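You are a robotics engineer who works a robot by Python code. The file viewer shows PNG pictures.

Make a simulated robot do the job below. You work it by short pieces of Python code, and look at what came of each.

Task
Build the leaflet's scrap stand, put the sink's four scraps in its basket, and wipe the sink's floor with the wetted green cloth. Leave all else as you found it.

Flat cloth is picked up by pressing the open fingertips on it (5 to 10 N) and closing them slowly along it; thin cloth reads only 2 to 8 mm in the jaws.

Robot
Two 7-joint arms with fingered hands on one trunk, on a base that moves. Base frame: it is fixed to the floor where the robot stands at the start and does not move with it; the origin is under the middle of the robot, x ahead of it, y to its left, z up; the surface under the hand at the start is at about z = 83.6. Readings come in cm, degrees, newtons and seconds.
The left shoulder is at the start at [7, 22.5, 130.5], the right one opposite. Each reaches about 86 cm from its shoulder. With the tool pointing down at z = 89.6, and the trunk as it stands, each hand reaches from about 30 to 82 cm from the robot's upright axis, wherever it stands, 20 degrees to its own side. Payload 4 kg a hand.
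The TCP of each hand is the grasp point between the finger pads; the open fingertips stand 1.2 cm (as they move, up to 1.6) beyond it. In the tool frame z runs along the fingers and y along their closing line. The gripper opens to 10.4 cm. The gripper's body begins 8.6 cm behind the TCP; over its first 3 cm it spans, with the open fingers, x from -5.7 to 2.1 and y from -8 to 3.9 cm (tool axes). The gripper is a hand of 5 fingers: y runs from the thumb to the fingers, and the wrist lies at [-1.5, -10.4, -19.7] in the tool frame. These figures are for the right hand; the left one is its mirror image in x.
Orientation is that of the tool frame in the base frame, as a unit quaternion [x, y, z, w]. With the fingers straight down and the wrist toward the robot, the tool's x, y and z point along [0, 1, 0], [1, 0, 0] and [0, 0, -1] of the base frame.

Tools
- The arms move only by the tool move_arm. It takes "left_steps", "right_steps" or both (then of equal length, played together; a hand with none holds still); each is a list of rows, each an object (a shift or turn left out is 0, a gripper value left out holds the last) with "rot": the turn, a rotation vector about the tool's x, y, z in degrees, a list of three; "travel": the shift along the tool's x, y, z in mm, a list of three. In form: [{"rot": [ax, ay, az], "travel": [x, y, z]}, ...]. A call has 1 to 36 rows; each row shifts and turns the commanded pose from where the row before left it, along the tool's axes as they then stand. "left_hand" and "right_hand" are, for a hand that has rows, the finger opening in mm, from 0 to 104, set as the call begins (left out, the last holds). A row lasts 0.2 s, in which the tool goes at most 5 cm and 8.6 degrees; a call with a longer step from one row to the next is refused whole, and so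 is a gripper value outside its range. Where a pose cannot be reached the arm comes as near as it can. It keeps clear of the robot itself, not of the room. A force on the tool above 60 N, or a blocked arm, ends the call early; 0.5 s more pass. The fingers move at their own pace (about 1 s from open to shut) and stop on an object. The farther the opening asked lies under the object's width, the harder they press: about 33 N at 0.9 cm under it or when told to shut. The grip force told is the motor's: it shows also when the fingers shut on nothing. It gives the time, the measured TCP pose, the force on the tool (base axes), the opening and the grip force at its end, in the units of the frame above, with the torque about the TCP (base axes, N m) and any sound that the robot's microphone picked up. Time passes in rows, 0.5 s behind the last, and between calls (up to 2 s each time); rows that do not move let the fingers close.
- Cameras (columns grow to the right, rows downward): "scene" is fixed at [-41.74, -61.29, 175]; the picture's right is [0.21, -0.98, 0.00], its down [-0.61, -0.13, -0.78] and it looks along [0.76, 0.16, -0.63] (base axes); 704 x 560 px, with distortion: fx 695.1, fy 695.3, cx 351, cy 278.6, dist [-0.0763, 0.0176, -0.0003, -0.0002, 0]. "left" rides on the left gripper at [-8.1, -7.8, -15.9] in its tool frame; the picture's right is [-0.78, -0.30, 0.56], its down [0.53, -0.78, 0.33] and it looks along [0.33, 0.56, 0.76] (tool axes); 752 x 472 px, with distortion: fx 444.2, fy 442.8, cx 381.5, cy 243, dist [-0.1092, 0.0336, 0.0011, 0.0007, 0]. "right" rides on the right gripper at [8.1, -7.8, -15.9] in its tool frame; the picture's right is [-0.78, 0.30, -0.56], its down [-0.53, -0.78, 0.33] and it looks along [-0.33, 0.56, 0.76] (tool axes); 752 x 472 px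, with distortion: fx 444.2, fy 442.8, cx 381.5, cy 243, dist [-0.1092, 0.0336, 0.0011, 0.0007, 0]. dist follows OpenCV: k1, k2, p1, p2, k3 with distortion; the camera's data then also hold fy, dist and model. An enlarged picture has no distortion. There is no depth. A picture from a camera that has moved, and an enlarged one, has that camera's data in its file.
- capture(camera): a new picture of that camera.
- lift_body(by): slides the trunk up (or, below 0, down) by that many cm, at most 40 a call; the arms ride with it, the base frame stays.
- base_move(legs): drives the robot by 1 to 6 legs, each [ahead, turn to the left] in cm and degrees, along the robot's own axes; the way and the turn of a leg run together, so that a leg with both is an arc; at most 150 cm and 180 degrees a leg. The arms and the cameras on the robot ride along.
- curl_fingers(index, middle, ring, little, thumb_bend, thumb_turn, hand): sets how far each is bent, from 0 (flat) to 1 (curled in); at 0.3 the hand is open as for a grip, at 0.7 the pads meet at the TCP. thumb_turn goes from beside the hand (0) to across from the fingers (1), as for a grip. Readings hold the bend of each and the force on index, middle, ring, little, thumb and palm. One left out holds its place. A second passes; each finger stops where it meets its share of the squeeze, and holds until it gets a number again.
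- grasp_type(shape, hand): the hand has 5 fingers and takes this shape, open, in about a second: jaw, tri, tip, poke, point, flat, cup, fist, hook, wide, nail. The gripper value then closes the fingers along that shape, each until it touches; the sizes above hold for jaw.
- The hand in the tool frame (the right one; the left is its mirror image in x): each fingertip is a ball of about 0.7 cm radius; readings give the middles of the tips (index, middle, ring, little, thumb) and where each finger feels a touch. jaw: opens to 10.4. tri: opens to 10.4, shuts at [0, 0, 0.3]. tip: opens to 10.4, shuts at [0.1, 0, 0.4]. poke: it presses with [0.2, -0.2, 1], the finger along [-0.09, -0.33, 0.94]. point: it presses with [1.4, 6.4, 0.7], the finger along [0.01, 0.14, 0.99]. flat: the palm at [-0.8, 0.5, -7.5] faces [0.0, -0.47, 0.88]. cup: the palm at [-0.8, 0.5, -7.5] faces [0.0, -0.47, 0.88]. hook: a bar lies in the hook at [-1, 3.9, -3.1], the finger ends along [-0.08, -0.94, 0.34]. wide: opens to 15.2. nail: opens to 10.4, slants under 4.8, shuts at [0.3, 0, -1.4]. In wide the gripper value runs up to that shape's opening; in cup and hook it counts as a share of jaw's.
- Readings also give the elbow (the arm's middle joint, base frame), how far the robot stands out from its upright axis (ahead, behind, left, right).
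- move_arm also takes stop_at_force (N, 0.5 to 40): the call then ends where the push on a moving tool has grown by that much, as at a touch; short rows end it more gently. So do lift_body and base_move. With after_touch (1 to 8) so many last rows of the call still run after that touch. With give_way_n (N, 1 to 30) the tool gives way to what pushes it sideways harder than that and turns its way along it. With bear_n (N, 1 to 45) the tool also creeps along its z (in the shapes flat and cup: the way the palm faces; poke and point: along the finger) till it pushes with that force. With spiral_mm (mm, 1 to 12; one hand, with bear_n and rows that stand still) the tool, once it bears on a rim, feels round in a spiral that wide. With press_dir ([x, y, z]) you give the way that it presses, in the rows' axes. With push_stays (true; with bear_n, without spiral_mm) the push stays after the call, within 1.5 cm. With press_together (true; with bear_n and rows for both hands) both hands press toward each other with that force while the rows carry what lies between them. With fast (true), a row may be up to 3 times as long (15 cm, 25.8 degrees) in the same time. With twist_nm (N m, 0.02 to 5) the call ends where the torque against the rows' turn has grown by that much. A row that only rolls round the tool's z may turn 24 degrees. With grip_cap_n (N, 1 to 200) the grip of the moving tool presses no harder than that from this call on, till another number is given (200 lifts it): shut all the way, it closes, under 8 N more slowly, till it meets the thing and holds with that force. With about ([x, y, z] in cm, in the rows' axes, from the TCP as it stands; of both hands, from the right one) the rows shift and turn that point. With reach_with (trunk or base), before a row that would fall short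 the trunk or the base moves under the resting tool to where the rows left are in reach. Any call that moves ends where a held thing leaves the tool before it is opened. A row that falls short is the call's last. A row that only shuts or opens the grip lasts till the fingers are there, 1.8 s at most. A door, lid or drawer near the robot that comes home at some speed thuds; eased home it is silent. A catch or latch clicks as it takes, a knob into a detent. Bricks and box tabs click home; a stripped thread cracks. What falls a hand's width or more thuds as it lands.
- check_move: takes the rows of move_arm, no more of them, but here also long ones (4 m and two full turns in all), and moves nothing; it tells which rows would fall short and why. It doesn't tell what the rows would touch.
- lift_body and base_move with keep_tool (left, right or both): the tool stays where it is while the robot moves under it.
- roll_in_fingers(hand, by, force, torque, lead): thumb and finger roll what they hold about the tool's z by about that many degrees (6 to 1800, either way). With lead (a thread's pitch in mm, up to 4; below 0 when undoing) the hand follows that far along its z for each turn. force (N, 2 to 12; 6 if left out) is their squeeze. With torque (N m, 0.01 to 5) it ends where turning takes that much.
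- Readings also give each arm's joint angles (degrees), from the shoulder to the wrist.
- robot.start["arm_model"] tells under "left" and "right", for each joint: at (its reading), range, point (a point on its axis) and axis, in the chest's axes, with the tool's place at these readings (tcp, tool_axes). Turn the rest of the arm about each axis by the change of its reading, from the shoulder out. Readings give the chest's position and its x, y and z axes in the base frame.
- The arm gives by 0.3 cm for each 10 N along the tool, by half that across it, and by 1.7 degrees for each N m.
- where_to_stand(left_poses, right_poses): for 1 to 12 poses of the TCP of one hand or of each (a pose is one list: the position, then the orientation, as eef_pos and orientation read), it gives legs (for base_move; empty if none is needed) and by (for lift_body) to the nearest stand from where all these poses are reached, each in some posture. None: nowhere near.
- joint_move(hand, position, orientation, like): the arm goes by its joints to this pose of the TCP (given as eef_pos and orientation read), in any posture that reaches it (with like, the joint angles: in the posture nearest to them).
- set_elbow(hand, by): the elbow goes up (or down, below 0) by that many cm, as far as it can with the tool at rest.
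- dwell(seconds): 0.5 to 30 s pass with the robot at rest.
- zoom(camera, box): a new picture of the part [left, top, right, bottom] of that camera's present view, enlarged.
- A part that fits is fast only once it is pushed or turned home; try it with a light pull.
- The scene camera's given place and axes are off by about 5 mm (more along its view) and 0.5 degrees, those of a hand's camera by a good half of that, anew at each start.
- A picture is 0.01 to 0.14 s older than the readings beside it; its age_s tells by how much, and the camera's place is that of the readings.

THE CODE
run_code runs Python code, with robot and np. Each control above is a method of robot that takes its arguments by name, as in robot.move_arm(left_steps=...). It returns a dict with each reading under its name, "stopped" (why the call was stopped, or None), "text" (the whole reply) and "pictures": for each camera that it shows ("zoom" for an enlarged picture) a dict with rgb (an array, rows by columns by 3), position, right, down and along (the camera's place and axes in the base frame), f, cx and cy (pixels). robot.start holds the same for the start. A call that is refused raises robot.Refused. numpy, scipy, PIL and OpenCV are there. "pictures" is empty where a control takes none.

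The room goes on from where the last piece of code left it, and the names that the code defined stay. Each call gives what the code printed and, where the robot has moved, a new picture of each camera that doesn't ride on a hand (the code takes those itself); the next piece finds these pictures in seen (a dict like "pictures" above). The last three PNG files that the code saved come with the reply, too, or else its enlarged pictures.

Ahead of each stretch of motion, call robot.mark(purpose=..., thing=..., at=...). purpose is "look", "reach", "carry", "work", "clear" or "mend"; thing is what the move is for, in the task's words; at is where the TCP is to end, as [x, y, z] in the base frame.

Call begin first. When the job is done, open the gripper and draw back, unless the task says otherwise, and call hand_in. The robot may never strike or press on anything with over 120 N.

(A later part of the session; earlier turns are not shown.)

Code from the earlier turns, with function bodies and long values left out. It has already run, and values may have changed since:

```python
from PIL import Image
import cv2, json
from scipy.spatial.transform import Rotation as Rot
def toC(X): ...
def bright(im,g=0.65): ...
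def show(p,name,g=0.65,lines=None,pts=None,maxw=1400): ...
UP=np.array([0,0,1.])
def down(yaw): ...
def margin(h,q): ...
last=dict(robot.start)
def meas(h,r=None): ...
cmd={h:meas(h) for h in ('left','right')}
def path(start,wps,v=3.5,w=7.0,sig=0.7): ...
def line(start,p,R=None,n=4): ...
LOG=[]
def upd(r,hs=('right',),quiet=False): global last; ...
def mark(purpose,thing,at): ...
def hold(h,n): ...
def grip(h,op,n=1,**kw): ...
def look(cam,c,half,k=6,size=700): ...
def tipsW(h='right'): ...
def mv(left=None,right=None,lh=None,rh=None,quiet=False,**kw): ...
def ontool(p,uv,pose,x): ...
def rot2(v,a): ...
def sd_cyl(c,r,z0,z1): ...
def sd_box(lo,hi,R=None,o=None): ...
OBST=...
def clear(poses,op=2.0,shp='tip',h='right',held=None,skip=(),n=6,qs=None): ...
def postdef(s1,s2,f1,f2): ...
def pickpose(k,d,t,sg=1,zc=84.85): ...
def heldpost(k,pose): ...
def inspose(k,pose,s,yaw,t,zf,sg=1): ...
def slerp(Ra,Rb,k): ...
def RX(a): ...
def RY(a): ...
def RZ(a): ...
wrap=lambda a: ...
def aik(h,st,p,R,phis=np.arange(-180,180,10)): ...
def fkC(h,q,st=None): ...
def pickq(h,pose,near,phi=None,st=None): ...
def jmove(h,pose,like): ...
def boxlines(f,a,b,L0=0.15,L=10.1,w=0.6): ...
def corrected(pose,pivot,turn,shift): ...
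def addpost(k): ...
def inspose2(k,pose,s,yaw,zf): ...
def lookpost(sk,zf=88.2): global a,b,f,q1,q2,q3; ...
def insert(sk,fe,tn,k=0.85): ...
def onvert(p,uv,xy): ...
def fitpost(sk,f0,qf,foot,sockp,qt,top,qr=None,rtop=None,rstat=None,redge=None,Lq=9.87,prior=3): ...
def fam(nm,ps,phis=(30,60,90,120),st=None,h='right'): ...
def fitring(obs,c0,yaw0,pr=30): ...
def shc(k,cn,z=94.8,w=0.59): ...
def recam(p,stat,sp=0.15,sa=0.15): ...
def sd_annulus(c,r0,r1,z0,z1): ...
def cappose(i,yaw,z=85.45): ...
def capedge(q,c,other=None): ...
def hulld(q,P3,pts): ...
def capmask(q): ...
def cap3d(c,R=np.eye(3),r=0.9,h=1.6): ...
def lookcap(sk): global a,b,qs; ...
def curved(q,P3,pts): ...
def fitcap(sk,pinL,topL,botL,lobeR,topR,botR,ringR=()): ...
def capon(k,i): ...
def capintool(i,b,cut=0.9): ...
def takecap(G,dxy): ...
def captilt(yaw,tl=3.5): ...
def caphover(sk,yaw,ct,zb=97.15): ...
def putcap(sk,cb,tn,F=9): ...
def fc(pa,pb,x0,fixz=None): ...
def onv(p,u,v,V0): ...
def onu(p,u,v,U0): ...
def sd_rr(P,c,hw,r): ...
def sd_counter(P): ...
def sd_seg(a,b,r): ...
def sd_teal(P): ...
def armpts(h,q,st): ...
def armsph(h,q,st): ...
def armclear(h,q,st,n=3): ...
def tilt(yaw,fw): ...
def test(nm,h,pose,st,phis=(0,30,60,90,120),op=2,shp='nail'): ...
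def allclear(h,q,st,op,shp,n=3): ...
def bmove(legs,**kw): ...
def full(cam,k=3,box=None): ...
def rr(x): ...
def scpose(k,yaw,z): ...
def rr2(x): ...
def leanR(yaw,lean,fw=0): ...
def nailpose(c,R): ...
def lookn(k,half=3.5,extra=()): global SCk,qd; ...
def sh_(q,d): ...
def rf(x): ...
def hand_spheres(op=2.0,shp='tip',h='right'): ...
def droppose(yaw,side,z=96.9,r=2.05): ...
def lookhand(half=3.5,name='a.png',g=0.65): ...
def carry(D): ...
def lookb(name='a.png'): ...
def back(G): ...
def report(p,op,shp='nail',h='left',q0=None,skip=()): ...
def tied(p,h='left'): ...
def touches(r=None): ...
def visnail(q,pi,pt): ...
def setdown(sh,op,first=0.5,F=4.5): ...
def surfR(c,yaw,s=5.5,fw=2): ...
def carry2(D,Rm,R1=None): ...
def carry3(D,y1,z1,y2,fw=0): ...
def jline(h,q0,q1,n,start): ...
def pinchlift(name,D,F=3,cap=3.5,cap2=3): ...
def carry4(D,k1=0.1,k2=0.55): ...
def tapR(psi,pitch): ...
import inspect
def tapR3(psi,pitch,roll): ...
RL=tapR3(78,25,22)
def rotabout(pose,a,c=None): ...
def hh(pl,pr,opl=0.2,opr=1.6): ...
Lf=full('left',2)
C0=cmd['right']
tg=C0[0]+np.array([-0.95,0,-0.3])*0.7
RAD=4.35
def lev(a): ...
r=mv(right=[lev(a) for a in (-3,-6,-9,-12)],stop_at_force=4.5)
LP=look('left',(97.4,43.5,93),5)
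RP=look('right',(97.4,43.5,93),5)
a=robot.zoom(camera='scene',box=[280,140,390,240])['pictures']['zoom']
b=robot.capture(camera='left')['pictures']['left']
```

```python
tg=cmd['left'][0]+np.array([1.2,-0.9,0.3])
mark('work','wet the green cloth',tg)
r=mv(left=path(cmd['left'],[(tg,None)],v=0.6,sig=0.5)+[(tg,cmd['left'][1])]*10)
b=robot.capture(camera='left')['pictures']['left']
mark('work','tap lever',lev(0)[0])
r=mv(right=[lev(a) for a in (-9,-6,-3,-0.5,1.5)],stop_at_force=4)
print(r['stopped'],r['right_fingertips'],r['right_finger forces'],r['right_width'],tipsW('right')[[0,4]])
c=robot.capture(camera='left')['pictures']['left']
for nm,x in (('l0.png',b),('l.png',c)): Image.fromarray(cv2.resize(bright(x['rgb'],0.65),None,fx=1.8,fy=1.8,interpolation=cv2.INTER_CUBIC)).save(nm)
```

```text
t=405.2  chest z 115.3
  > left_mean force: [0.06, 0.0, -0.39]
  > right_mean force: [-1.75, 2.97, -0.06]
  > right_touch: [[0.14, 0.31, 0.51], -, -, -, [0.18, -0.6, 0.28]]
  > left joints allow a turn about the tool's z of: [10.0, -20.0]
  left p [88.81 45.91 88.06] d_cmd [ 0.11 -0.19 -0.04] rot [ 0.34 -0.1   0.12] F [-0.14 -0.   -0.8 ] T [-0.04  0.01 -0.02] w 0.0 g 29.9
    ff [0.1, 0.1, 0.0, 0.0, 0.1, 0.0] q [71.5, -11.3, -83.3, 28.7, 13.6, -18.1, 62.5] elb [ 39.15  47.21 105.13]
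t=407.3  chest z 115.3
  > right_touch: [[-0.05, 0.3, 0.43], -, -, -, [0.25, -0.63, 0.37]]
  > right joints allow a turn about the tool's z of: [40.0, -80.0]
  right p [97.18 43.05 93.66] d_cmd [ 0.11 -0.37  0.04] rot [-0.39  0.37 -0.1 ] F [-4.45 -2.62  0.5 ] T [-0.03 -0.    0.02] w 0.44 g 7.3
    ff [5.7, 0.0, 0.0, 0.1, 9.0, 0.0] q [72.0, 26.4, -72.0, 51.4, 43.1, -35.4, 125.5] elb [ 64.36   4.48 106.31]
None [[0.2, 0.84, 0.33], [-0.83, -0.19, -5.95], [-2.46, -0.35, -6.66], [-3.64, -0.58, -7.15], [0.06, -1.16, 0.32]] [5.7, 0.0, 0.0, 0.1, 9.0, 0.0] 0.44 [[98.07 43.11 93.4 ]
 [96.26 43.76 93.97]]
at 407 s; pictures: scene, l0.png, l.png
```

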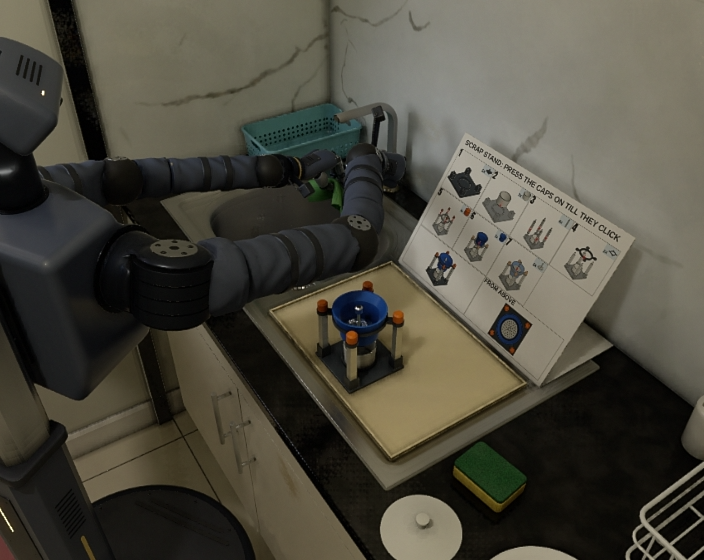

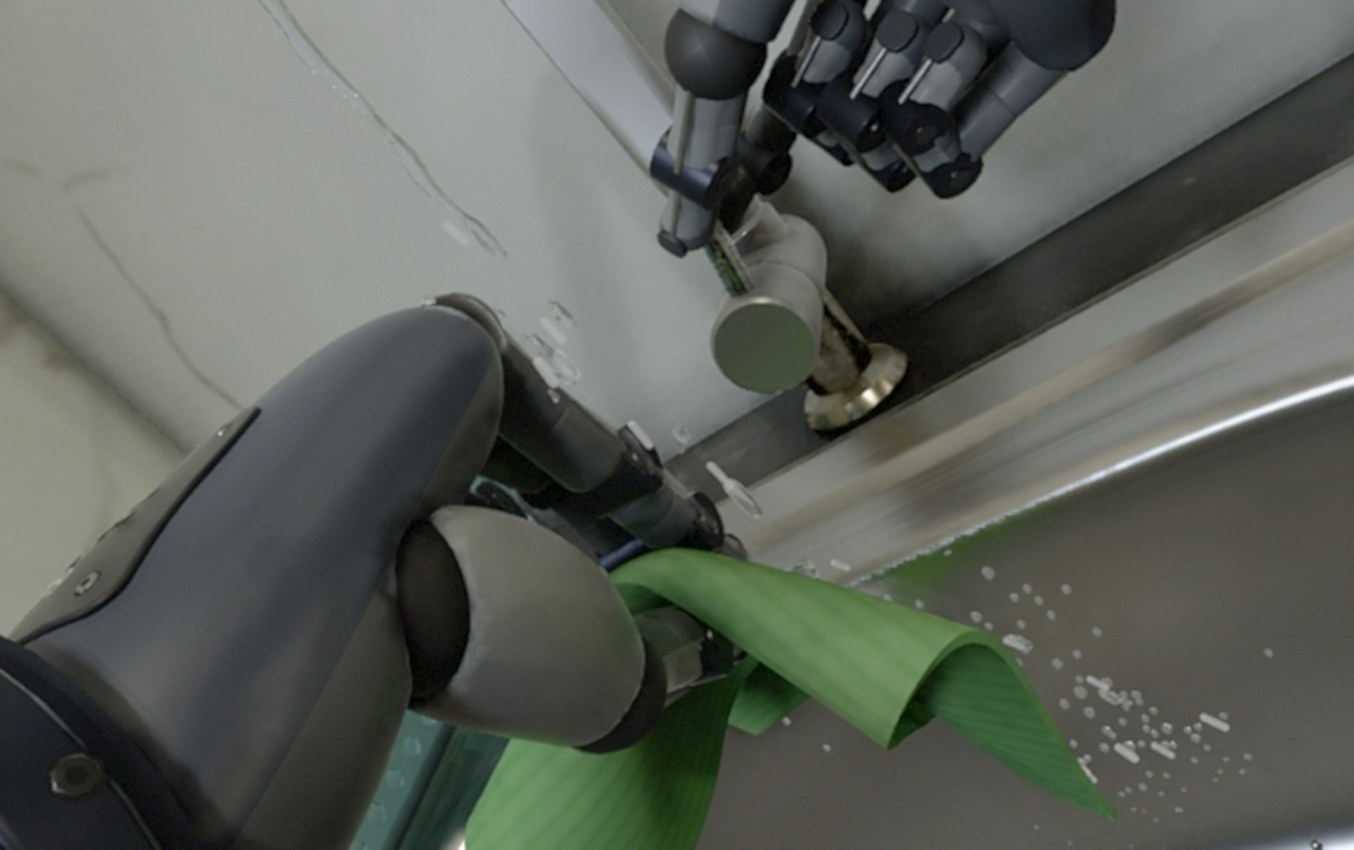

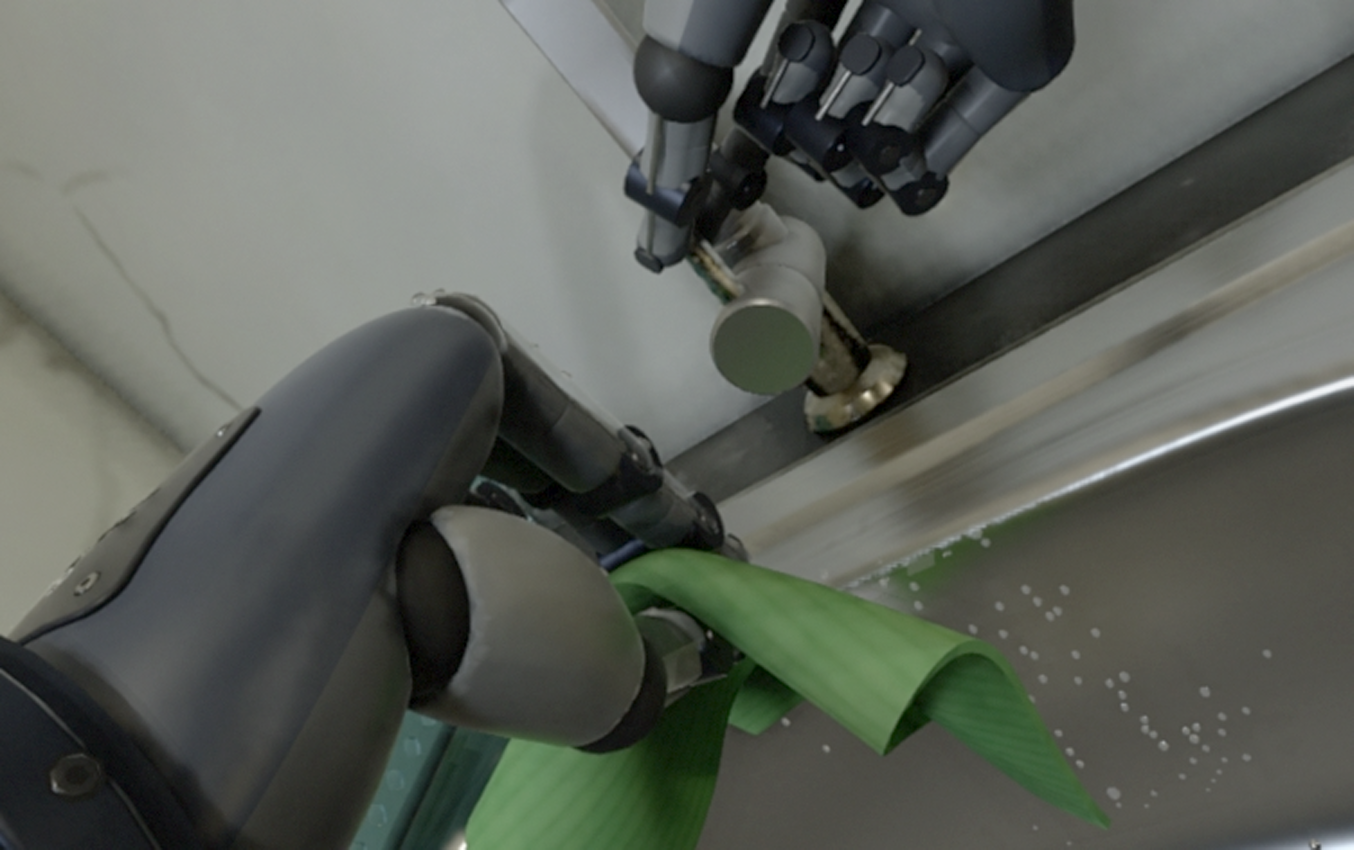

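```python
LP=look('left',(97.4,43.5,92),4,k=4); RP=look('right',(97.4,43.5,93),3,k=4)
ln=[np.array([[97.28,43.58,89.26],[97.28,43.58,96]])]
show(LP,'l.png',lines=ln,maxw=900)
s=look('scene',(87,45,85),11); show(s,'s.png')
p=full('right',1.5); show(p,'r.png')
```

```text
at 407 s; pictures: l.png, s.png, r.png
```

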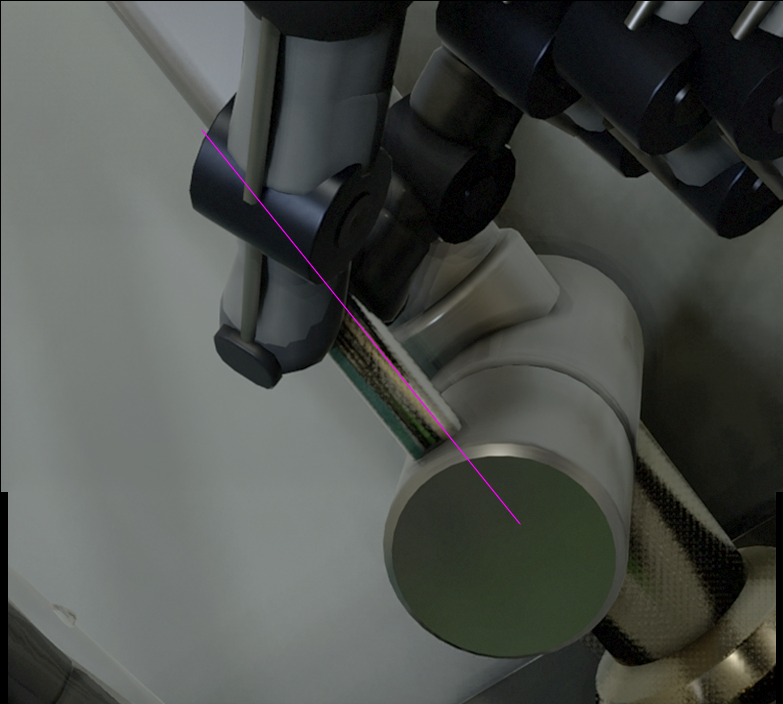

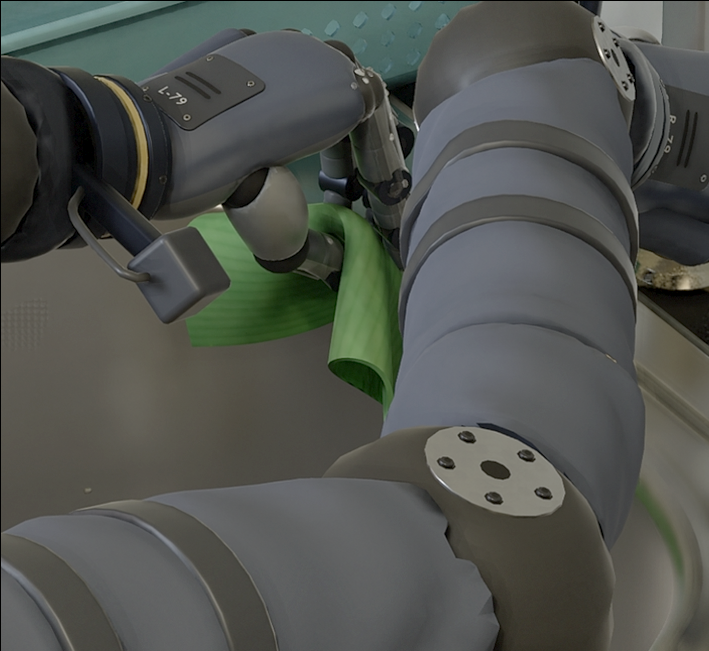

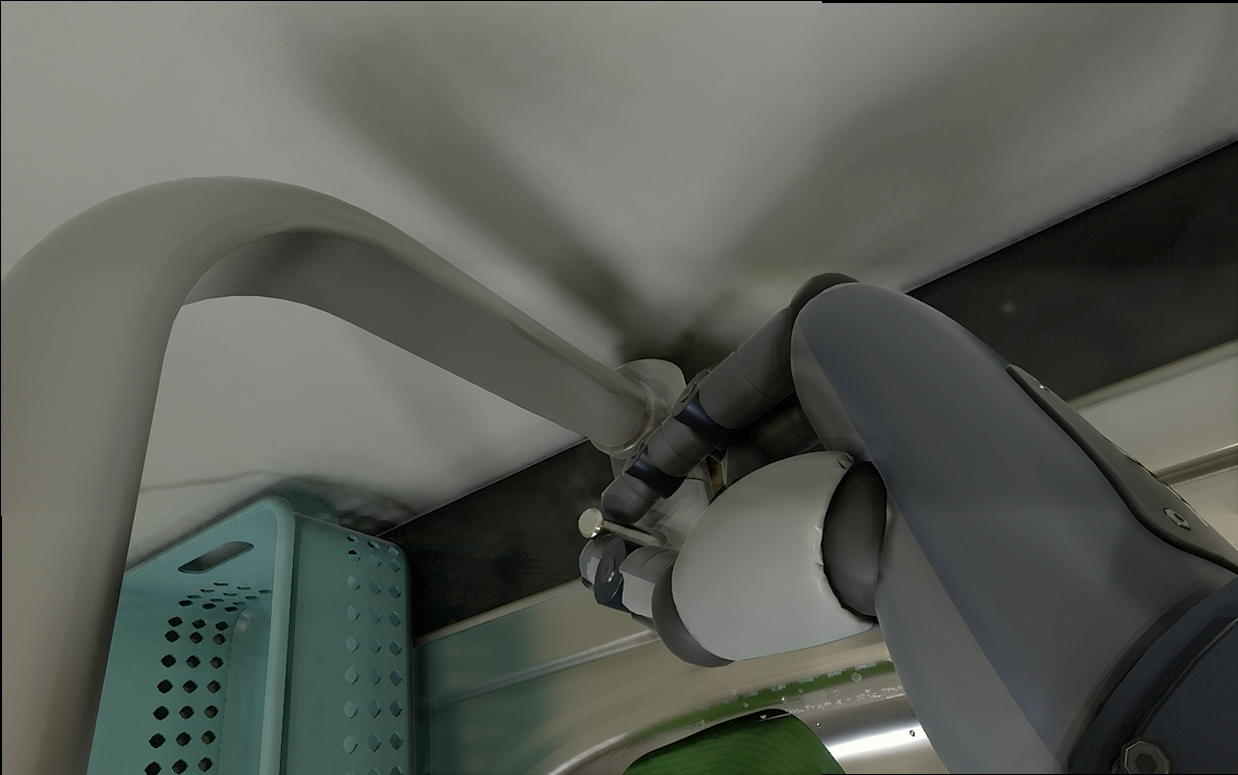

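```python
Lw=full('left',2)
a=show(Lf,None,maxw=1400)[400:,450:1250]; b=show(Lw,None,maxw=1400)[400:,450:1250]
Image.fromarray(np.vstack([a,b])).save('cmp.png')
for nm,(x0,y0),(x1,y1) in [('ridge',(400,160),(400,250)),('T flap',(110,420),(90,420)),('F inner',(600,150),(570,360))]:
    print(nm,a[y0-8:y0+8,x0-8:x0+8].reshape(-1,3).mean(0).round(),b[y1-8:y1+8,x1-8:x1+8].reshape(-1,3).mean(0).round())
print('hand',a[200:220,150:170].reshape(-1,3).mean(0).round(),b[200:220,150:170].reshape(-1,3).mean(0).round())
```

```text
ridge [ 89. 121.  76.] [ 95. 126.  81.]
T flap [107. 144. 100.] [110. 146. 103.]
F inner [31. 61. 28.] [55. 90. 54.]
hand [77. 77. 65.] [74. 74. 64.]
at 407 s; pictures: cmp.png
```

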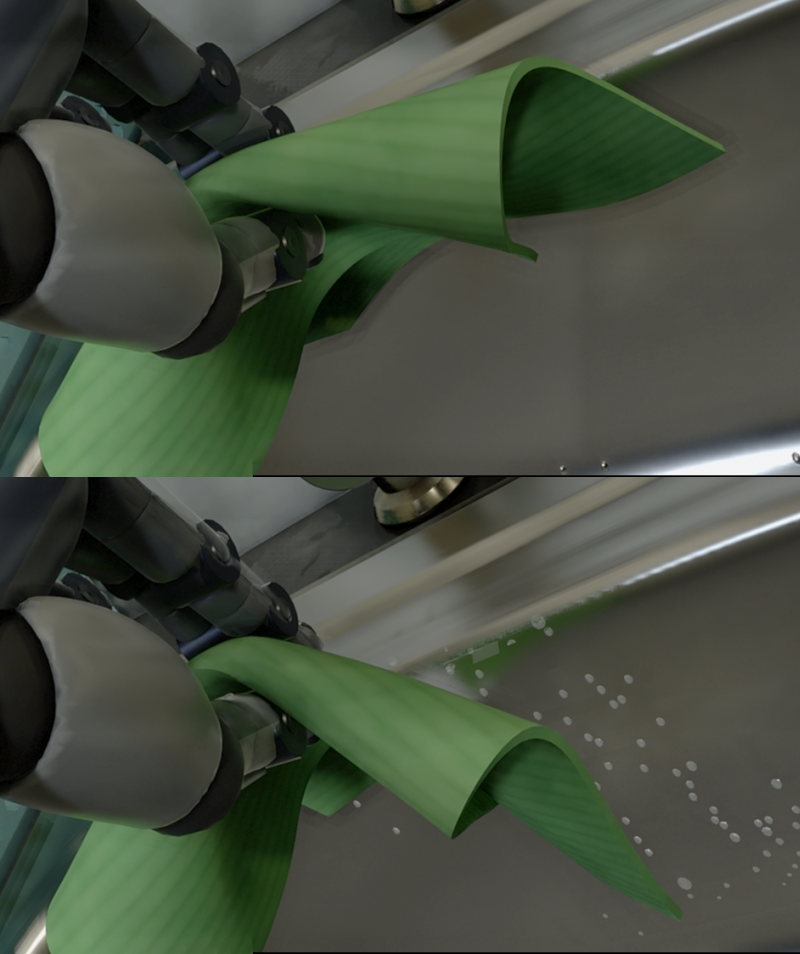

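```python
r=robot.dwell(seconds=4); upd(r,('left','right'))
print(r['text'][:900])
print([ (k,v) for k,v in r.items() if 'mean' in k or 'torque' in k])
```

```text
t=411.3  chest z 115.3
  > left_mean force: [-0.03, -0.04, -0.41]
  > right_mean force: [-4.94, 1.52, -0.37]
  > right_touch: [[0.05, 0.31, 0.49], -, -, -, [0.19, -0.61, 0.27]]
  left p [88.79 45.86 88.1 ] d_cmd [ 0.09 -0.24  0.  ] rot [ 0.34 -0.1   0.12] F [ 0.21  0.92 -0.1 ] T [ 0.02  0.04 -0.01] w 0.0 g 29.7
    ff [0.0, 0.1, 0.0, 0.0, 0.0, 0.0] q [71.5, -11.3, -83.3, 28.7, 13.6, -18.1, 62.5] elb [ 39.19  46.97 105.33]
  right p [97.18 43.05 93.67] d_cmd [ 0.11 -0.37  0.05] rot [-0.39  0.37 -0.1 ] F [-4.38 -1.56 -0.1 ] T [-0.04 -0.03  0.01] w 0.44 g 7.5
    ff [5.7, 0.0, 0.1, 0.0, 8.8, 0.1] q [72.0, 26.4, -72.0, 51.4, 43.1, -35.5, 125.5] elb [ 64.36   4.48 106.31]
time_s: 411.3
left_eef_pos: [95.21, -30.36, 88.1]
left_orientation: [0.858, 0.428, 0.13, 0.254]
left_ft_force: [0.8, 0.5, -0.1]
left_mean force: [-0.03, -0.04, -0.41]
left_ft_torque: [0.04, 0.01, -0.01]
left_width: 0.0
left_gripper_force: 29.7
left_shape: jaw
left_bend: [0.69, 0.71, 0.72, 0.45, 0.68, 1.0]
left_finger forces: [0.0, 0.1, 0.0, 0.0, 0.0, 0.0]
left_fingertips: [[-0.73, 0.27, 0.43], [0.96, 0.15, 0.46], [2.68, 0.01, -0.01], [4.25, 4.05, -1.18], [-0.11, -1.13, 0.28]]
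left_joint angles: [71.5, -11.3, -83.3, 28.7, 13.6, -18.1, 62.5]
left_elbow: [60.93, 5.5, 105.33]
right_eef_pos: [99.16, -38.28, 93.67]
right_orientation: [0.842, 0.079, 0.473, -0.248]
right_ft_force: [-4.2, 2.0, -0.1]
right_mean force: [-4.94, 1.52, -0.37]
right_ft_torque: [-0.05, 0.01, 0.01]
right_width: 0.44
right_gripper_force: 7.5
right_shape: tip
right_bend: [0.69, 1.0, 1.0, 1.0, 0.68, 1.0]
right_finger forces
[('left_mean force', [-0.03, -0.04, -0.41]), ('left_ft_torque', [0.04, 0.01, -0.01]), ('right_mean force', [-4.94, 1.52, -0.37]), ('right_ft_torque', [-0.05, 0.01, 0.01])]
at 411 s; pictures: scene
```

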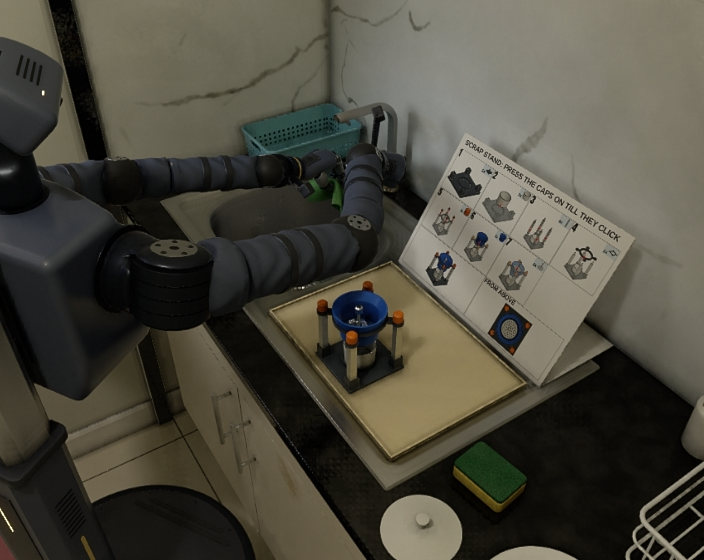

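```python
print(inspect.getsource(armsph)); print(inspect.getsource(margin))
try:
    print(type(LOG),len(LOG),type(LOG[-1]))
    for e in LOG:
        rr=e if isinstance(e,dict) else e[-1]
        if isinstance(rr,dict) and 'left_eef_pos' in rr and rr['left_eef_pos'][2]<67.5:
            print(rr['time_s'],toC(rr['left_eef_pos']).round(1),rr['chest position'][2],rr['robot x, y, heading'],rr['left_joint angles'],toC(rr['left_elbow']).round(0))
except Exception as e: print(e)
print([ (j['range']) for j in robot.start['arm_model']['left']['joints']] if 'joints' in robot.start['arm_model']['left'] else robot.start['arm_model']['left'])
```

```text
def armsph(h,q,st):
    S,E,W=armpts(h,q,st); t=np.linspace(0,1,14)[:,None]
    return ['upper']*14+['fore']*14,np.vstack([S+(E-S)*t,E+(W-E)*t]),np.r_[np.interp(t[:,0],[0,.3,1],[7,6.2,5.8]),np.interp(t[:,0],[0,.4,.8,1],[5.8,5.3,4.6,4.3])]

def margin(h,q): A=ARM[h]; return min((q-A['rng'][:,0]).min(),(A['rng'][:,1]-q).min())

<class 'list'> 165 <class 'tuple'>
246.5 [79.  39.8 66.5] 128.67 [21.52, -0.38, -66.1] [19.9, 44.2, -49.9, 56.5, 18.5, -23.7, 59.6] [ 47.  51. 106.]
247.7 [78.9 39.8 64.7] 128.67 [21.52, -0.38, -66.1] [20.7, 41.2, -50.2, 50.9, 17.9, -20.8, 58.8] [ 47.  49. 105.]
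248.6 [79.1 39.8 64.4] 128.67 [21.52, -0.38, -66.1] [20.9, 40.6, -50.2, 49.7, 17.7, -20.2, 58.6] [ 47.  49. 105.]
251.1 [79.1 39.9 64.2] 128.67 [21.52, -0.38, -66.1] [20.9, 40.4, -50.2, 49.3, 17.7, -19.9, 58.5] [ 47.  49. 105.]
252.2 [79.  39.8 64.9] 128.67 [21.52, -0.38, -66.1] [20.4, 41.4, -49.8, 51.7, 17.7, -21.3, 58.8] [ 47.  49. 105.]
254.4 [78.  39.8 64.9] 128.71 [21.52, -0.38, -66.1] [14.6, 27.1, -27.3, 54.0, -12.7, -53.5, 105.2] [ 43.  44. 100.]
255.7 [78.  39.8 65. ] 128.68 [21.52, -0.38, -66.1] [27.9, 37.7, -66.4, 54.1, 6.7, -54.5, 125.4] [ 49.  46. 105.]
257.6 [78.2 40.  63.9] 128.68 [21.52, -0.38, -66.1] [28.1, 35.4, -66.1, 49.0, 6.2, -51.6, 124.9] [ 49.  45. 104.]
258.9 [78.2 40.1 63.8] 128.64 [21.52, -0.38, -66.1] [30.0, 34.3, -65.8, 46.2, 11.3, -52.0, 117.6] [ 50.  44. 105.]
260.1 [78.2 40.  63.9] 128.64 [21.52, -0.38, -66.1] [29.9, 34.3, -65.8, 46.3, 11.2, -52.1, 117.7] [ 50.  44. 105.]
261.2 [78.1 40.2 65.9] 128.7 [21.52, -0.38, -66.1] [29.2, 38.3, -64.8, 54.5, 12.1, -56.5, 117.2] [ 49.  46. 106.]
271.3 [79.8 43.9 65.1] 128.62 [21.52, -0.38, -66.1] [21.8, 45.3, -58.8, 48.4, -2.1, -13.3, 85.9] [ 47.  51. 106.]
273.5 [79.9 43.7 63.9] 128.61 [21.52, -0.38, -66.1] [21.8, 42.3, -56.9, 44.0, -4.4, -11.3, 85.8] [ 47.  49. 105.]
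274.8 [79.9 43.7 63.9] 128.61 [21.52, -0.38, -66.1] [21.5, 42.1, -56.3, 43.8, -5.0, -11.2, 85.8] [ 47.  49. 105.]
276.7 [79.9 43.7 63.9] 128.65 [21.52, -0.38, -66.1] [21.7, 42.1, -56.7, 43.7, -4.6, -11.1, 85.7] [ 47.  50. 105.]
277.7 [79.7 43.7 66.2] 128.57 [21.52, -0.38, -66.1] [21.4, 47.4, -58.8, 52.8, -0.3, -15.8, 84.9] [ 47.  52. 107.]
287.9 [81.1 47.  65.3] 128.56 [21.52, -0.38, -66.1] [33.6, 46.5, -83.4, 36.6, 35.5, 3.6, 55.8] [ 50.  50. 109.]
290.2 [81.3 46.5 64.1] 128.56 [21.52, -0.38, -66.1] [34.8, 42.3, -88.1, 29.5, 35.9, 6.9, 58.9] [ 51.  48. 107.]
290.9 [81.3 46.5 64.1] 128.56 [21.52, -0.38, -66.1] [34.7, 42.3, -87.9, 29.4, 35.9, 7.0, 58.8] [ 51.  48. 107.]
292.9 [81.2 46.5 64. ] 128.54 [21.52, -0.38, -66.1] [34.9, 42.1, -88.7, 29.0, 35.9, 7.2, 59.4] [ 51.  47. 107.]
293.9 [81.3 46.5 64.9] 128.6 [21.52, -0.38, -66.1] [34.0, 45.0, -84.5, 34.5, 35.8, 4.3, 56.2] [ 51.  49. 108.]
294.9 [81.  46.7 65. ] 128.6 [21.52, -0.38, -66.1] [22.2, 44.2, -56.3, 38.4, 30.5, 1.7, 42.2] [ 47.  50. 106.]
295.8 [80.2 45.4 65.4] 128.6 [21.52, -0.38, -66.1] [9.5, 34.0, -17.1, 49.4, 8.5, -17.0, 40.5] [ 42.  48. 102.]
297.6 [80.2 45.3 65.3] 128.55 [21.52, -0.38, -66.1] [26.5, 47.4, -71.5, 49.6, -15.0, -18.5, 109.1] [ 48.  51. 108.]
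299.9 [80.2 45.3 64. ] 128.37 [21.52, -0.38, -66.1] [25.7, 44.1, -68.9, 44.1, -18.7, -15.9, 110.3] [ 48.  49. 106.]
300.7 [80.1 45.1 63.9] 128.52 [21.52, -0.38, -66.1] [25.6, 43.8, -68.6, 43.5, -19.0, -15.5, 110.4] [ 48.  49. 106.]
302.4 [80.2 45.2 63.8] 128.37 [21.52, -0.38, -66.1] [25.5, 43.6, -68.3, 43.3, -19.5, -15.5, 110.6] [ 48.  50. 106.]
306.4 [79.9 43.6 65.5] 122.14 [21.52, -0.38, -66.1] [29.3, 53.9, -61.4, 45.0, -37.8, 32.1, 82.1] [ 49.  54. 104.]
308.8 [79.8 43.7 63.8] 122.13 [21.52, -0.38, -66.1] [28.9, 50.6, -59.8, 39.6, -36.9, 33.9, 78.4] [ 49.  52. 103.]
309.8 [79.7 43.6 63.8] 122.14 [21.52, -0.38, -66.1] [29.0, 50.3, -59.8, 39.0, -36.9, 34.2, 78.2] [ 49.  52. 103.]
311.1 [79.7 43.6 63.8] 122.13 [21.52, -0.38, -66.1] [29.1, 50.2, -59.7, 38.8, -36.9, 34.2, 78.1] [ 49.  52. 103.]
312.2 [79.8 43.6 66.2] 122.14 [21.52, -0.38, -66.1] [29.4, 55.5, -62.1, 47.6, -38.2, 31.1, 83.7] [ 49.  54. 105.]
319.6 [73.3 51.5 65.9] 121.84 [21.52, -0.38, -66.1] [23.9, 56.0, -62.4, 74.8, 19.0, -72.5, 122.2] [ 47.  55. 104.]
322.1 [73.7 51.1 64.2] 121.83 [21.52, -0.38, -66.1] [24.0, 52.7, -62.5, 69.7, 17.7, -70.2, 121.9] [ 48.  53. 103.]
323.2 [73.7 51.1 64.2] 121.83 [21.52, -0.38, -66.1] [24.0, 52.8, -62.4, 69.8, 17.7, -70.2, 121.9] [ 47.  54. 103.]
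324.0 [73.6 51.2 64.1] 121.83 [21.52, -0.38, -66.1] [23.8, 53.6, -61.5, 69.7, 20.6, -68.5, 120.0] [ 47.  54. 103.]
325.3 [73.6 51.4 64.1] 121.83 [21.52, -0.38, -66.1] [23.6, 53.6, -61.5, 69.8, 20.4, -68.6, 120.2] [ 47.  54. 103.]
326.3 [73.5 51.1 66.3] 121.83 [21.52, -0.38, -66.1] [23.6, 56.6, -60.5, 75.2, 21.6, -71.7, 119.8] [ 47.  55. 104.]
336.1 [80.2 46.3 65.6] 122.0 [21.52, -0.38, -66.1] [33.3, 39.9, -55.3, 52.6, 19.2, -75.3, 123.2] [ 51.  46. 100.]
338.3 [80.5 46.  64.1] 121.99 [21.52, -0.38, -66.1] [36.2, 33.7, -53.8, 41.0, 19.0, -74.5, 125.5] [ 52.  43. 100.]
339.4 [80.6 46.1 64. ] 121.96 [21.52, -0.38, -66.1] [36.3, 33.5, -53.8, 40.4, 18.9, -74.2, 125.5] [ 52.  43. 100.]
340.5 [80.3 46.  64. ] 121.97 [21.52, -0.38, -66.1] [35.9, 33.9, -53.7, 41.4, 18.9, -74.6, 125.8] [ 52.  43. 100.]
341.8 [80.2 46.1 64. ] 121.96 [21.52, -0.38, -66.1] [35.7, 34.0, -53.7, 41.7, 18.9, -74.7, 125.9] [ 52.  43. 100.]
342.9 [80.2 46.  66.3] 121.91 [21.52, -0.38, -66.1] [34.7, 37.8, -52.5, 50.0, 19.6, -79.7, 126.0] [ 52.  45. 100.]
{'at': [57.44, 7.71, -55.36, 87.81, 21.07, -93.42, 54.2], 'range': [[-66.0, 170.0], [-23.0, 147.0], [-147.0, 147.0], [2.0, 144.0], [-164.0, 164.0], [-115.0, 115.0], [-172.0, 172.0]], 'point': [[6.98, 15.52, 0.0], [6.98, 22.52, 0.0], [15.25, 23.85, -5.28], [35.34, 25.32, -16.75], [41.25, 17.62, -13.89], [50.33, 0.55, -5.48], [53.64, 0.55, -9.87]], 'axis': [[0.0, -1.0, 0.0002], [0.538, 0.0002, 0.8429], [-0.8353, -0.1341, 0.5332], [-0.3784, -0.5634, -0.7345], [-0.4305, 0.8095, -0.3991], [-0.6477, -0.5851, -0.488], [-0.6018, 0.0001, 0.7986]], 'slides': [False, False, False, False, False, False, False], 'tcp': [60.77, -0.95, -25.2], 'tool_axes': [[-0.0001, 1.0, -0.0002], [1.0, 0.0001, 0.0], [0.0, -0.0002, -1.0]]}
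at 411 s; pictures: none, as the robot has not moved
```

```python
Nj,Cj,Rj=hand_spheres(0.1,'jaw','left'); Nj=np.array(Nj); upper=(Cj[:,2]<-3.5)
print(set(Nj), Cj[Nj=='camera'],Rj[Nj=='camera'])
KEYS=['counter','teal','spout','rimL','leaflet','wallL','tapbody']
def handc(p,R):
    P=p+Cj[upper]@R.T; o=[]
    for k in KEYS[:5]:
        d=OBST[k](P)-Rj[upper]; j=d.argmin(); o.append((round(float(d[j]),1),k,Nj[upper][j]))
    return min(o)
def armc(q,st):
    N,P,Rr=armsph('left',q,st); o=[]
    for k in ['counter','wallL','teal','rimL']:
        d=OBST[k](P)-Rr; j=d.argmin(); o.append((round(float(d[j]),1),k,N[j]))
    return min(o)
pts=[(70,53.5),(76,54),(81,53),(85,47),(85,38),(81,32),(75,31),(69,32),(65,37),(64,43),(65,49)]
for zc in (122,126,130):
    st=(15.1,15,-21,zc); print('chest',zc)
    for uv in pts:
        best=[]
        for yaw in (-45,-30,-15,0,15,30,45,60):
            for tl in (-25,-15,-8,0,8):
                R=tilt(yaw,tl); p=np.array([*uv,66.3]); hc=handc(p,R)
                if hc[0]<1: continue
                o=aik('left',st,p,R,phis=(75,90,105,120))
                for x in o:
                    if x[6]>-12 or x[8]<8 or x[4]<22: continue
                    ac=armc(x[1:8],st); best.append((min(hc[0],ac[0]+0.5,5)-0.02*abs(tl)-0.005*abs(yaw),yaw,tl,int(x[0]),hc[0],ac[0],int(x[6])))
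        best.sort(reverse=True); print('  ',uv,[b[1:] for b in best[:3]])
```

```text
{np.str_('f0'), np.str_('camera'), np.str_('f2'), np.str_('f3tip'), np.str_('f1tip'), np.str_('bracket'), np.str_('wrist'), np.str_('f1'), np.str_('thumb'), np.str_('thumbtip'), np.str_('palm'), np.str_('f3'), np.str_('f0tip'), np.str_('f2tip')} [[ -8.6  -8.6 -17. ]
 [ -8.6  -8.6 -17. ]] [2.6 2.6]
chest 122
   (70, 53.5) [(-45, -25, 120, 2.7, 3.6, -34), (-45, -25, 105, 2.7, 3.6, -42), (-45, -25, 90, 2.7, 3.6, -50)]
   (76, 54) [(60, 8, 120, 2.9, 4.6, -61), (60, 8, 105, 2.9, 3.6, -65), (60, 8, 90, 2.9, 2.4, -67)]
   (81, 53) [(60, 8, 120, 3.9, 7.8, -57), (60, 8, 105, 3.9, 6.5, -60), (60, 8, 90, 3.9, 5.1, -63)]
   (85, 47) [(0, 8, 120, 3.6, 6.5, -13), (0, 8, 105, 3.6, 5.4, -14), (0, 8, 90, 3.6, 4.1, -16)]
   (85, 38) [(0, 8, 120, 3.4, 7.3, -25), (0, 8, 105, 3.4, 6.1, -25), (0, 8, 90, 3.4, 4.7, -26)]
   (81, 32) [(-45, 0, 105, 4.3, 8.5, -16), (-45, 0, 90, 4.3, 7.0, -24), (-45, 0, 75, 4.3, 5.4, -31)]
   (75, 31) [(-45, 0, 105, 1.9, 5.3, -12), (-45, 0, 90, 1.9, 4.1, -21), (-45, 0, 75, 1.9, 2.7, -30)]
   (69, 32) [(60, -25, 120, 1.5, 5.1, -50), (60, -25, 105, 1.5, 5.1, -58), (60, -25, 90, 1.5, 5.1, -66)]
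   (65, 37) [(15, -25, 120, 2.5, 3.5, -41), (15, -25, 105, 2.5, 3.5, -49), (15, -25, 90, 2.5, 3.2, -56)]
   (64, 43) [(0, -25, 120, 2.2, 3.0, -35), (0, -25, 105, 2.2, 3.0, -44), (0, -25, 90, 2.2, 2.7, -52)]
   (65, 49) [(0, -25, 120, 3.1, 3.7, -33), (0, -25, 105, 3.1, 3.5, -41), (0, -25, 90, 3.1, 3.1, -50)]
chest 126
   (70, 53.5) [(-45, -25, 120, 2.7, 3.6, -33), (-45, -25, 105, 2.7, 3.6, -40), (-45, -25, 90, 2.7, 3.6, -47)]
   (76, 54) [(60, 8, 120, 2.9, 4.7, -57), (60, 8, 105, 2.9, 3.9, -59), (60, 8, 90, 2.9, 3.0, -61)]
   (81, 53) [(60, 8, 120, 3.9, 7.8, -51), (60, 8, 105, 3.9, 6.9, -54), (60, 8, 90, 3.9, 5.9, -56)]
   (85, 47) [(15, 8, 120, 3.6, 7.0, -22), (15, 8, 105, 3.6, 6.1, -23), (15, 8, 90, 3.6, 5.1, -23)]
   (85, 38) [(0, 8, 120, 3.4, 7.3, -20), (0, 8, 105, 3.4, 6.4, -20), (0, 8, 90, 3.4, 5.3, -20)]
   (81, 32) [(-45, 0, 105, 4.3, 8.9, -17), (-45, 0, 90, 4.3, 7.8, -22), (-45, 0, 75, 4.3, 6.6, -28)]
   (75, 31) [(-45, 0, 90, 1.9, 4.6, -18), (-45, 0, 75, 1.9, 3.5, -26), (-45, -8, 105, 2.0, 7.7, -18)]
   (69, 32) [(60, -25, 120, 1.5, 5.1, -46), (60, -25, 105, 1.5, 5.1, -54), (60, -25, 90, 1.5, 5.1, -61)]
   (65, 37) [(15, -25, 120, 2.5, 3.5, -37), (15, -25, 105, 2.5, 3.5, -45), (15, -25, 90, 2.5, 3.3, -52)]
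   (64, 43) [(0, -25, 120, 2.2, 3.0, -32), (0, -25, 105, 2.2, 3.0, -40), (0, -25, 90, 2.2, 2.8, -47)]
   (65, 49) [(0, -25, 120, 3.1, 3.7, -29), (0, -25, 105, 3.1, 3.6, -38), (0, -25, 90, 3.1, 3.3, -45)]
chest 130
   (70, 53.5) [(-45, -25, 120, 2.7, 3.6, -34), (-45, -25, 105, 2.7, 3.6, -38), (-45, -25, 90, 2.7, 3.6, -43)]
   (76, 54) [(60, 8, 120, 2.9, 4.8, -51), (60, 8, 105, 2.9, 4.1, -53), (60, 8, 90, 2.9, 3.5, -54)]
   (81, 53) [(45, 8, 120, 3.3, 6.2, -36), (45, 8, 105, 3.3, 5.7, -37), (45, 8, 90, 3.3, 5.1, -38)]
   (85, 47) [(15, 8, 120, 3.6, 6.8, -13), (15, 8, 105, 3.6, 6.4, -13), (15, 8, 90, 3.6, 6.0, -13)]
   (85, 38) [(0, 8, 120, 3.4, 7.2, -13), (0, 8, 105, 3.4, 6.6, -12), (0, 0, 90, 2.5, 8.5, -13)]
   (81, 32) [(-45, 0, 105, 4.3, 9.1, -23), (-45, 0, 90, 4.3, 8.6, -25), (-45, 0, 75, 4.3, 8.1, -28)]
   (75, 31) [(-45, 0, 90, 1.9, 5.0, -15), (-45, 0, 75, 1.9, 4.3, -22), (-45, -8, 105, 2.0, 7.9, -16)]
   (69, 32) [(60, -25, 120, 1.5, 5.1, -43), (60, -25, 105, 1.5, 5.1, -50), (60, -25, 90, 1.5, 5.1, -56)]
   (65, 37) [(15, -25, 120, 2.5, 3.5, -34), (15, -25, 105, 2.5, 3.5, -40), (15, -25, 90, 2.5, 3.5, -47)]
   (64, 43) [(0, -25, 120, 2.2, 3.0, -28), (0, -25, 105, 2.2, 3.0, -35), (0, -25, 90, 2.2, 3.0, -42)]
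   (65, 49) [(0, -25, 120, 3.1, 3.7, -26), (0, -25, 105, 3.1, 3.7, -33), (0, -25, 90, 3.1, 3.4, -40)]
at 411 s; pictures: none, as the robot has not moved
```

```python
def WR(yaw,a,b):
    "a: top of the hand toward +u, b: top toward +v (degrees)"
    return Rot.from_rotvec(np.radians([-b,a,0])).as_matrix()@down(yaw)
TL=np.array(last['left_fingertips'])
st=(15.1,15,-21,126)
for yaw in (-15,0,15,30):
    print('yaw',yaw)
    for uv in pts:
        best=[]
        for a in (-8,0,6,12,18,24):
            for b in (-24,-18,-12,-6,0,6,12,18,24,30):
                R=WR(yaw,a,b); p=np.array([*uv,66.3]); hc=handc(p,R)
                if hc[0]<1: continue
                o=aik('left',st,p,R,phis=(95,))
                for x in o:
                    if x[6]>-8 or x[8]<8 or x[4]<22: continue
                    ac=armc(x[1:8],st); tz=(TL@R.T)[:,2]
                    best.append((min(hc[0],ac[0]+0.5,3)-0.04*np.hypot(a,b),a,b,hc[0],str(hc[2]),ac[0],int(x[6]),tz.round(1).tolist()))
        best.sort(reverse=True); print('  ',uv,[b[1:] for b in best[:1]])
```

```text
yaw -15
   (70, 53.5) [(12, -12, 3.0, 'wrist', 2.9, -31, [-0.6, -0.3, 0.4, 0.7, 0.0])]
   (76, 54) [(6, -12, 3.5, 'wrist', 4.2, -24, [-0.6, -0.3, 0.5, 1.3, -0.1])]
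   (81, 53) [(0, -12, 3.9, 'f3', 4.7, -16, [-0.6, -0.3, 0.5, 1.8, -0.2])]
   (85, 47) [(-8, 0, 3.1, 'f3', 5.7, -9, [-0.4, -0.4, 0.1, 1.9, -0.4])]
   (85, 38) [(-8, -6, 3.1, 'f3', 6.3, -14, [-0.5, -0.3, 0.4, 2.2, -0.4])]
   (81, 32) [(0, 12, 3.6, 'camera', 5.6, -8, [-0.3, -0.6, -0.5, 0.5, -0.3])]
   (75, 31) [(12, 12, 3.2, 'camera', 5.6, -19, [-0.3, -0.7, -0.7, -0.5, -0.1])]
   (69, 32) [(18, 12, 3.0, 'f3', 3.5, -25, [-0.3, -0.7, -0.7, -1.1, 0.0])]
   (65, 37) [(24, 6, 3.0, 'f3', 3.0, -35, [-0.3, -0.7, -0.5, -1.3, 0.2])]
   (64, 43) [(24, 6, 2.1, 'wrist', 2.3, -36, [-0.3, -0.7, -0.5, -1.3, 0.2])]
   (65, 49) [(24, 0, 2.7, 'wrist', 2.9, -39, [-0.4, -0.6, -0.3, -1.0, 0.2])]
yaw 0
   (70, 53.5) [(18, -6, 3.1, 'palm', 4.1, -37, [-0.6, -0.4, 0.3, 0.3, 0.1])]
   (76, 54) [(6, -12, 3.2, 'f3', 4.3, -29, [-0.6, -0.3, 0.6, 1.6, -0.2])]
   (81, 53) [(0, -6, 3.2, 'palm', 5.2, -17, [-0.5, -0.4, 0.3, 1.6, -0.3])]
   (85, 47) [(-8, 0, 3.6, 'palm', 5.3, -8, [-0.4, -0.4, 0.0, 1.7, -0.4])]
   (85, 38) [(-8, 0, 3.4, 'camera', 5.7, -20, [-0.4, -0.4, 0.0, 1.7, -0.4])]
   (81, 32) [(0, 18, 3.2, 'camera', 5.1, -10, [-0.2, -0.7, -0.8, -0.2, -0.2])]
   (75, 31) [(12, 18, 2.9, 'f3', 5.2, -21, [-0.2, -0.8, -0.8, -1.0, 0.0])]
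   (69, 32) [(18, 18, 2.7, 'f3', 3.1, -27, [-0.2, -0.8, -0.8, -1.5, 0.1])]
   (65, 37) [(24, 6, 2.7, 'wrist', 3.1, -41, [-0.4, -0.6, -0.3, -1.0, 0.2])]
   (64, 43) [(24, 0, 1.9, 'wrist', 2.7, -44, [-0.5, -0.5, 0.0, -0.6, 0.2])]
   (65, 49) [(24, 0, 2.8, 'wrist', 3.1, -42, [-0.5, -0.5, 0.0, -0.6, 0.2])]
yaw 15
   (70, 53.5) [(12, -6, 2.7, 'palm', 2.6, -41, [-0.6, -0.3, 0.4, 1.1, -0.1])]
   (76, 54) [(6, -12, 2.8, 'f3', 4.0, -39, [-0.6, -0.2, 0.6, 1.9, -0.2])]
   (81, 53) [(0, -6, 3.1, 'f3', 5.3, -27, [-0.5, -0.4, 0.3, 1.7, -0.3])]
   (85, 47) [(-8, 0, 3.6, 'palm', 5.4, -21, [-0.4, -0.5, -0.1, 1.6, -0.4])]
   (85, 38) [(-8, 6, 3.3, 'camera', 5.8, -25, [-0.3, -0.6, -0.4, 1.0, -0.4])]
   (81, 32) [(-8, 24, 2.8, 'f3', 2.8, -16, [-0.1, -0.8, -1.1, -0.6, -0.2])]
   (75, 31) [(6, 24, 2.6, 'f3', 3.6, -23, [-0.2, -0.8, -1.0, -1.3, 0.0])]
   (69, 32) [(18, 18, 2.4, 'camera', 3.9, -36, [-0.3, -0.7, -0.6, -1.4, 0.2])]
   (65, 37) [(24, 12, 2.6, 'wrist', 3.2, -44, [-0.4, -0.6, -0.2, -1.1, 0.3])]
   (64, 43) [(24, 0, 1.8, 'wrist', 2.7, -53, [-0.6, -0.4, 0.3, -0.1, 0.2])]
   (65, 49) [(24, 0, 2.7, 'wrist', 3.2, -49, [-0.6, -0.4, 0.3, -0.1, 0.2])]
yaw 30
   (70, 53.5) [(18, -12, 3.2, 'f3', 3.9, -59, [-0.7, -0.1, 0.9, 1.8, -0.1])]
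   (76, 54) [(0, -12, 2.8, 'f3', 2.3, -48, [-0.5, -0.3, 0.5, 2.3, -0.4])]
   (81, 53) [(0, -6, 3.1, 'f3', 5.6, -38, [-0.5, -0.4, 0.3, 1.8, -0.3])]
   (85, 47) [(-8, 0, 3.6, 'palm', 5.9, -32, [-0.3, -0.5, -0.2, 1.4, -0.4])]
   (85, 38) [(-8, 12, 3.6, 'palm', 6.4, -30, [-0.2, -0.7, -0.7, 0.2, -0.3])]
   (81, 32) [(0, 24, 2.7, 'f3', 6.5, -27, [-0.2, -0.8, -0.9, -1.2, 0.0])]
   (75, 31) [(6, 24, 2.3, 'camera', 4.9, -34, [-0.2, -0.8, -0.8, -1.4, 0.1])]
   (69, 32) [(12, 24, 2.6, 'wrist', 2.7, -39, [-0.3, -0.7, -0.7, -1.5, 0.2])]
   (65, 37) [(24, 12, 3.2, 'camera', 3.9, -54, [-0.5, -0.5, 0.1, -0.7, 0.3])]
   (64, 43) [(24, 6, 2.3, 'wrist', 3.2, -57, [-0.6, -0.4, 0.3, -0.1, 0.2])]
   (65, 49) [(24, 0, 3.1, 'wrist', 3.4, -58, [-0.6, -0.3, 0.6, 0.5, 0.1])]
at 411 s; pictures: none, as the robot has not moved
```

```python
c0=(meas('right')[0],RL)
AR=(np.array([83,28.,100.5]),RL)
PR=[c0]*2+path(c0,[(c0[0]-RL[:,2]*2.5+UP*0.3,RL,0.35),(c0[0]-RL[:,2]*6+UP*0.5,RL,0.8),AR],v=3.2)
ok,ac=report(PR,1.6,'tip','right'); assert ok and ac>3
mark('clear','tap lever',AR[0])
r=mv(right=PR,rh=16)
RO2=look('right',(88,44,88),11,k=4); show(RO2,'ro.png')
s=look('scene',(91,44,90),14); show(s,'s.png')
LP=look('left',(97.4,43.5,92),4,k=4); show(LP,'l.png',lines=[np.array([[97.28,43.58,89.26],[97.28,43.58,96]])],maxw=900)
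```

```text
14 every row is in reach
right 
[('lever', (0.26, 'f0tip', 1)), ('column', (0.72, 'f0tip', 1)), ('tapbody', (1.12, 'f0tip', 0)), ('wallB', (4.8, 'f0', 1))]
(3.6, 'pinBL', 'fore', 3) err 0.01 margin 26.0 [ 65.  63. -67. 111.  36. -54. 146.   0.] elbow [ 61.19 -16.18 109.08]
t=414.4  chest z 115.0
  > right joints allow a turn about the tool's z of: [130.0, -70.0]
  right p [ 83.09  28.01 100.61] d_cmd [0.09 0.01 0.11] rot [-0.14  0.15 -0.05] F [ 0.42  0.28 -0.5 ] T [ 0.01 -0.02  0.  ] w 1.66 g 0.0
    ff [0.1, 0.0, 0.0, 0.0, 0.1, 0.0] q [65.0, 63.1, -66.3, 111.6, 37.0, -55.0, 145.5] elb [ 61.44 -16.06 108.86]
at 414 s; pictures: scene, ro.png, s.png, l.png
```

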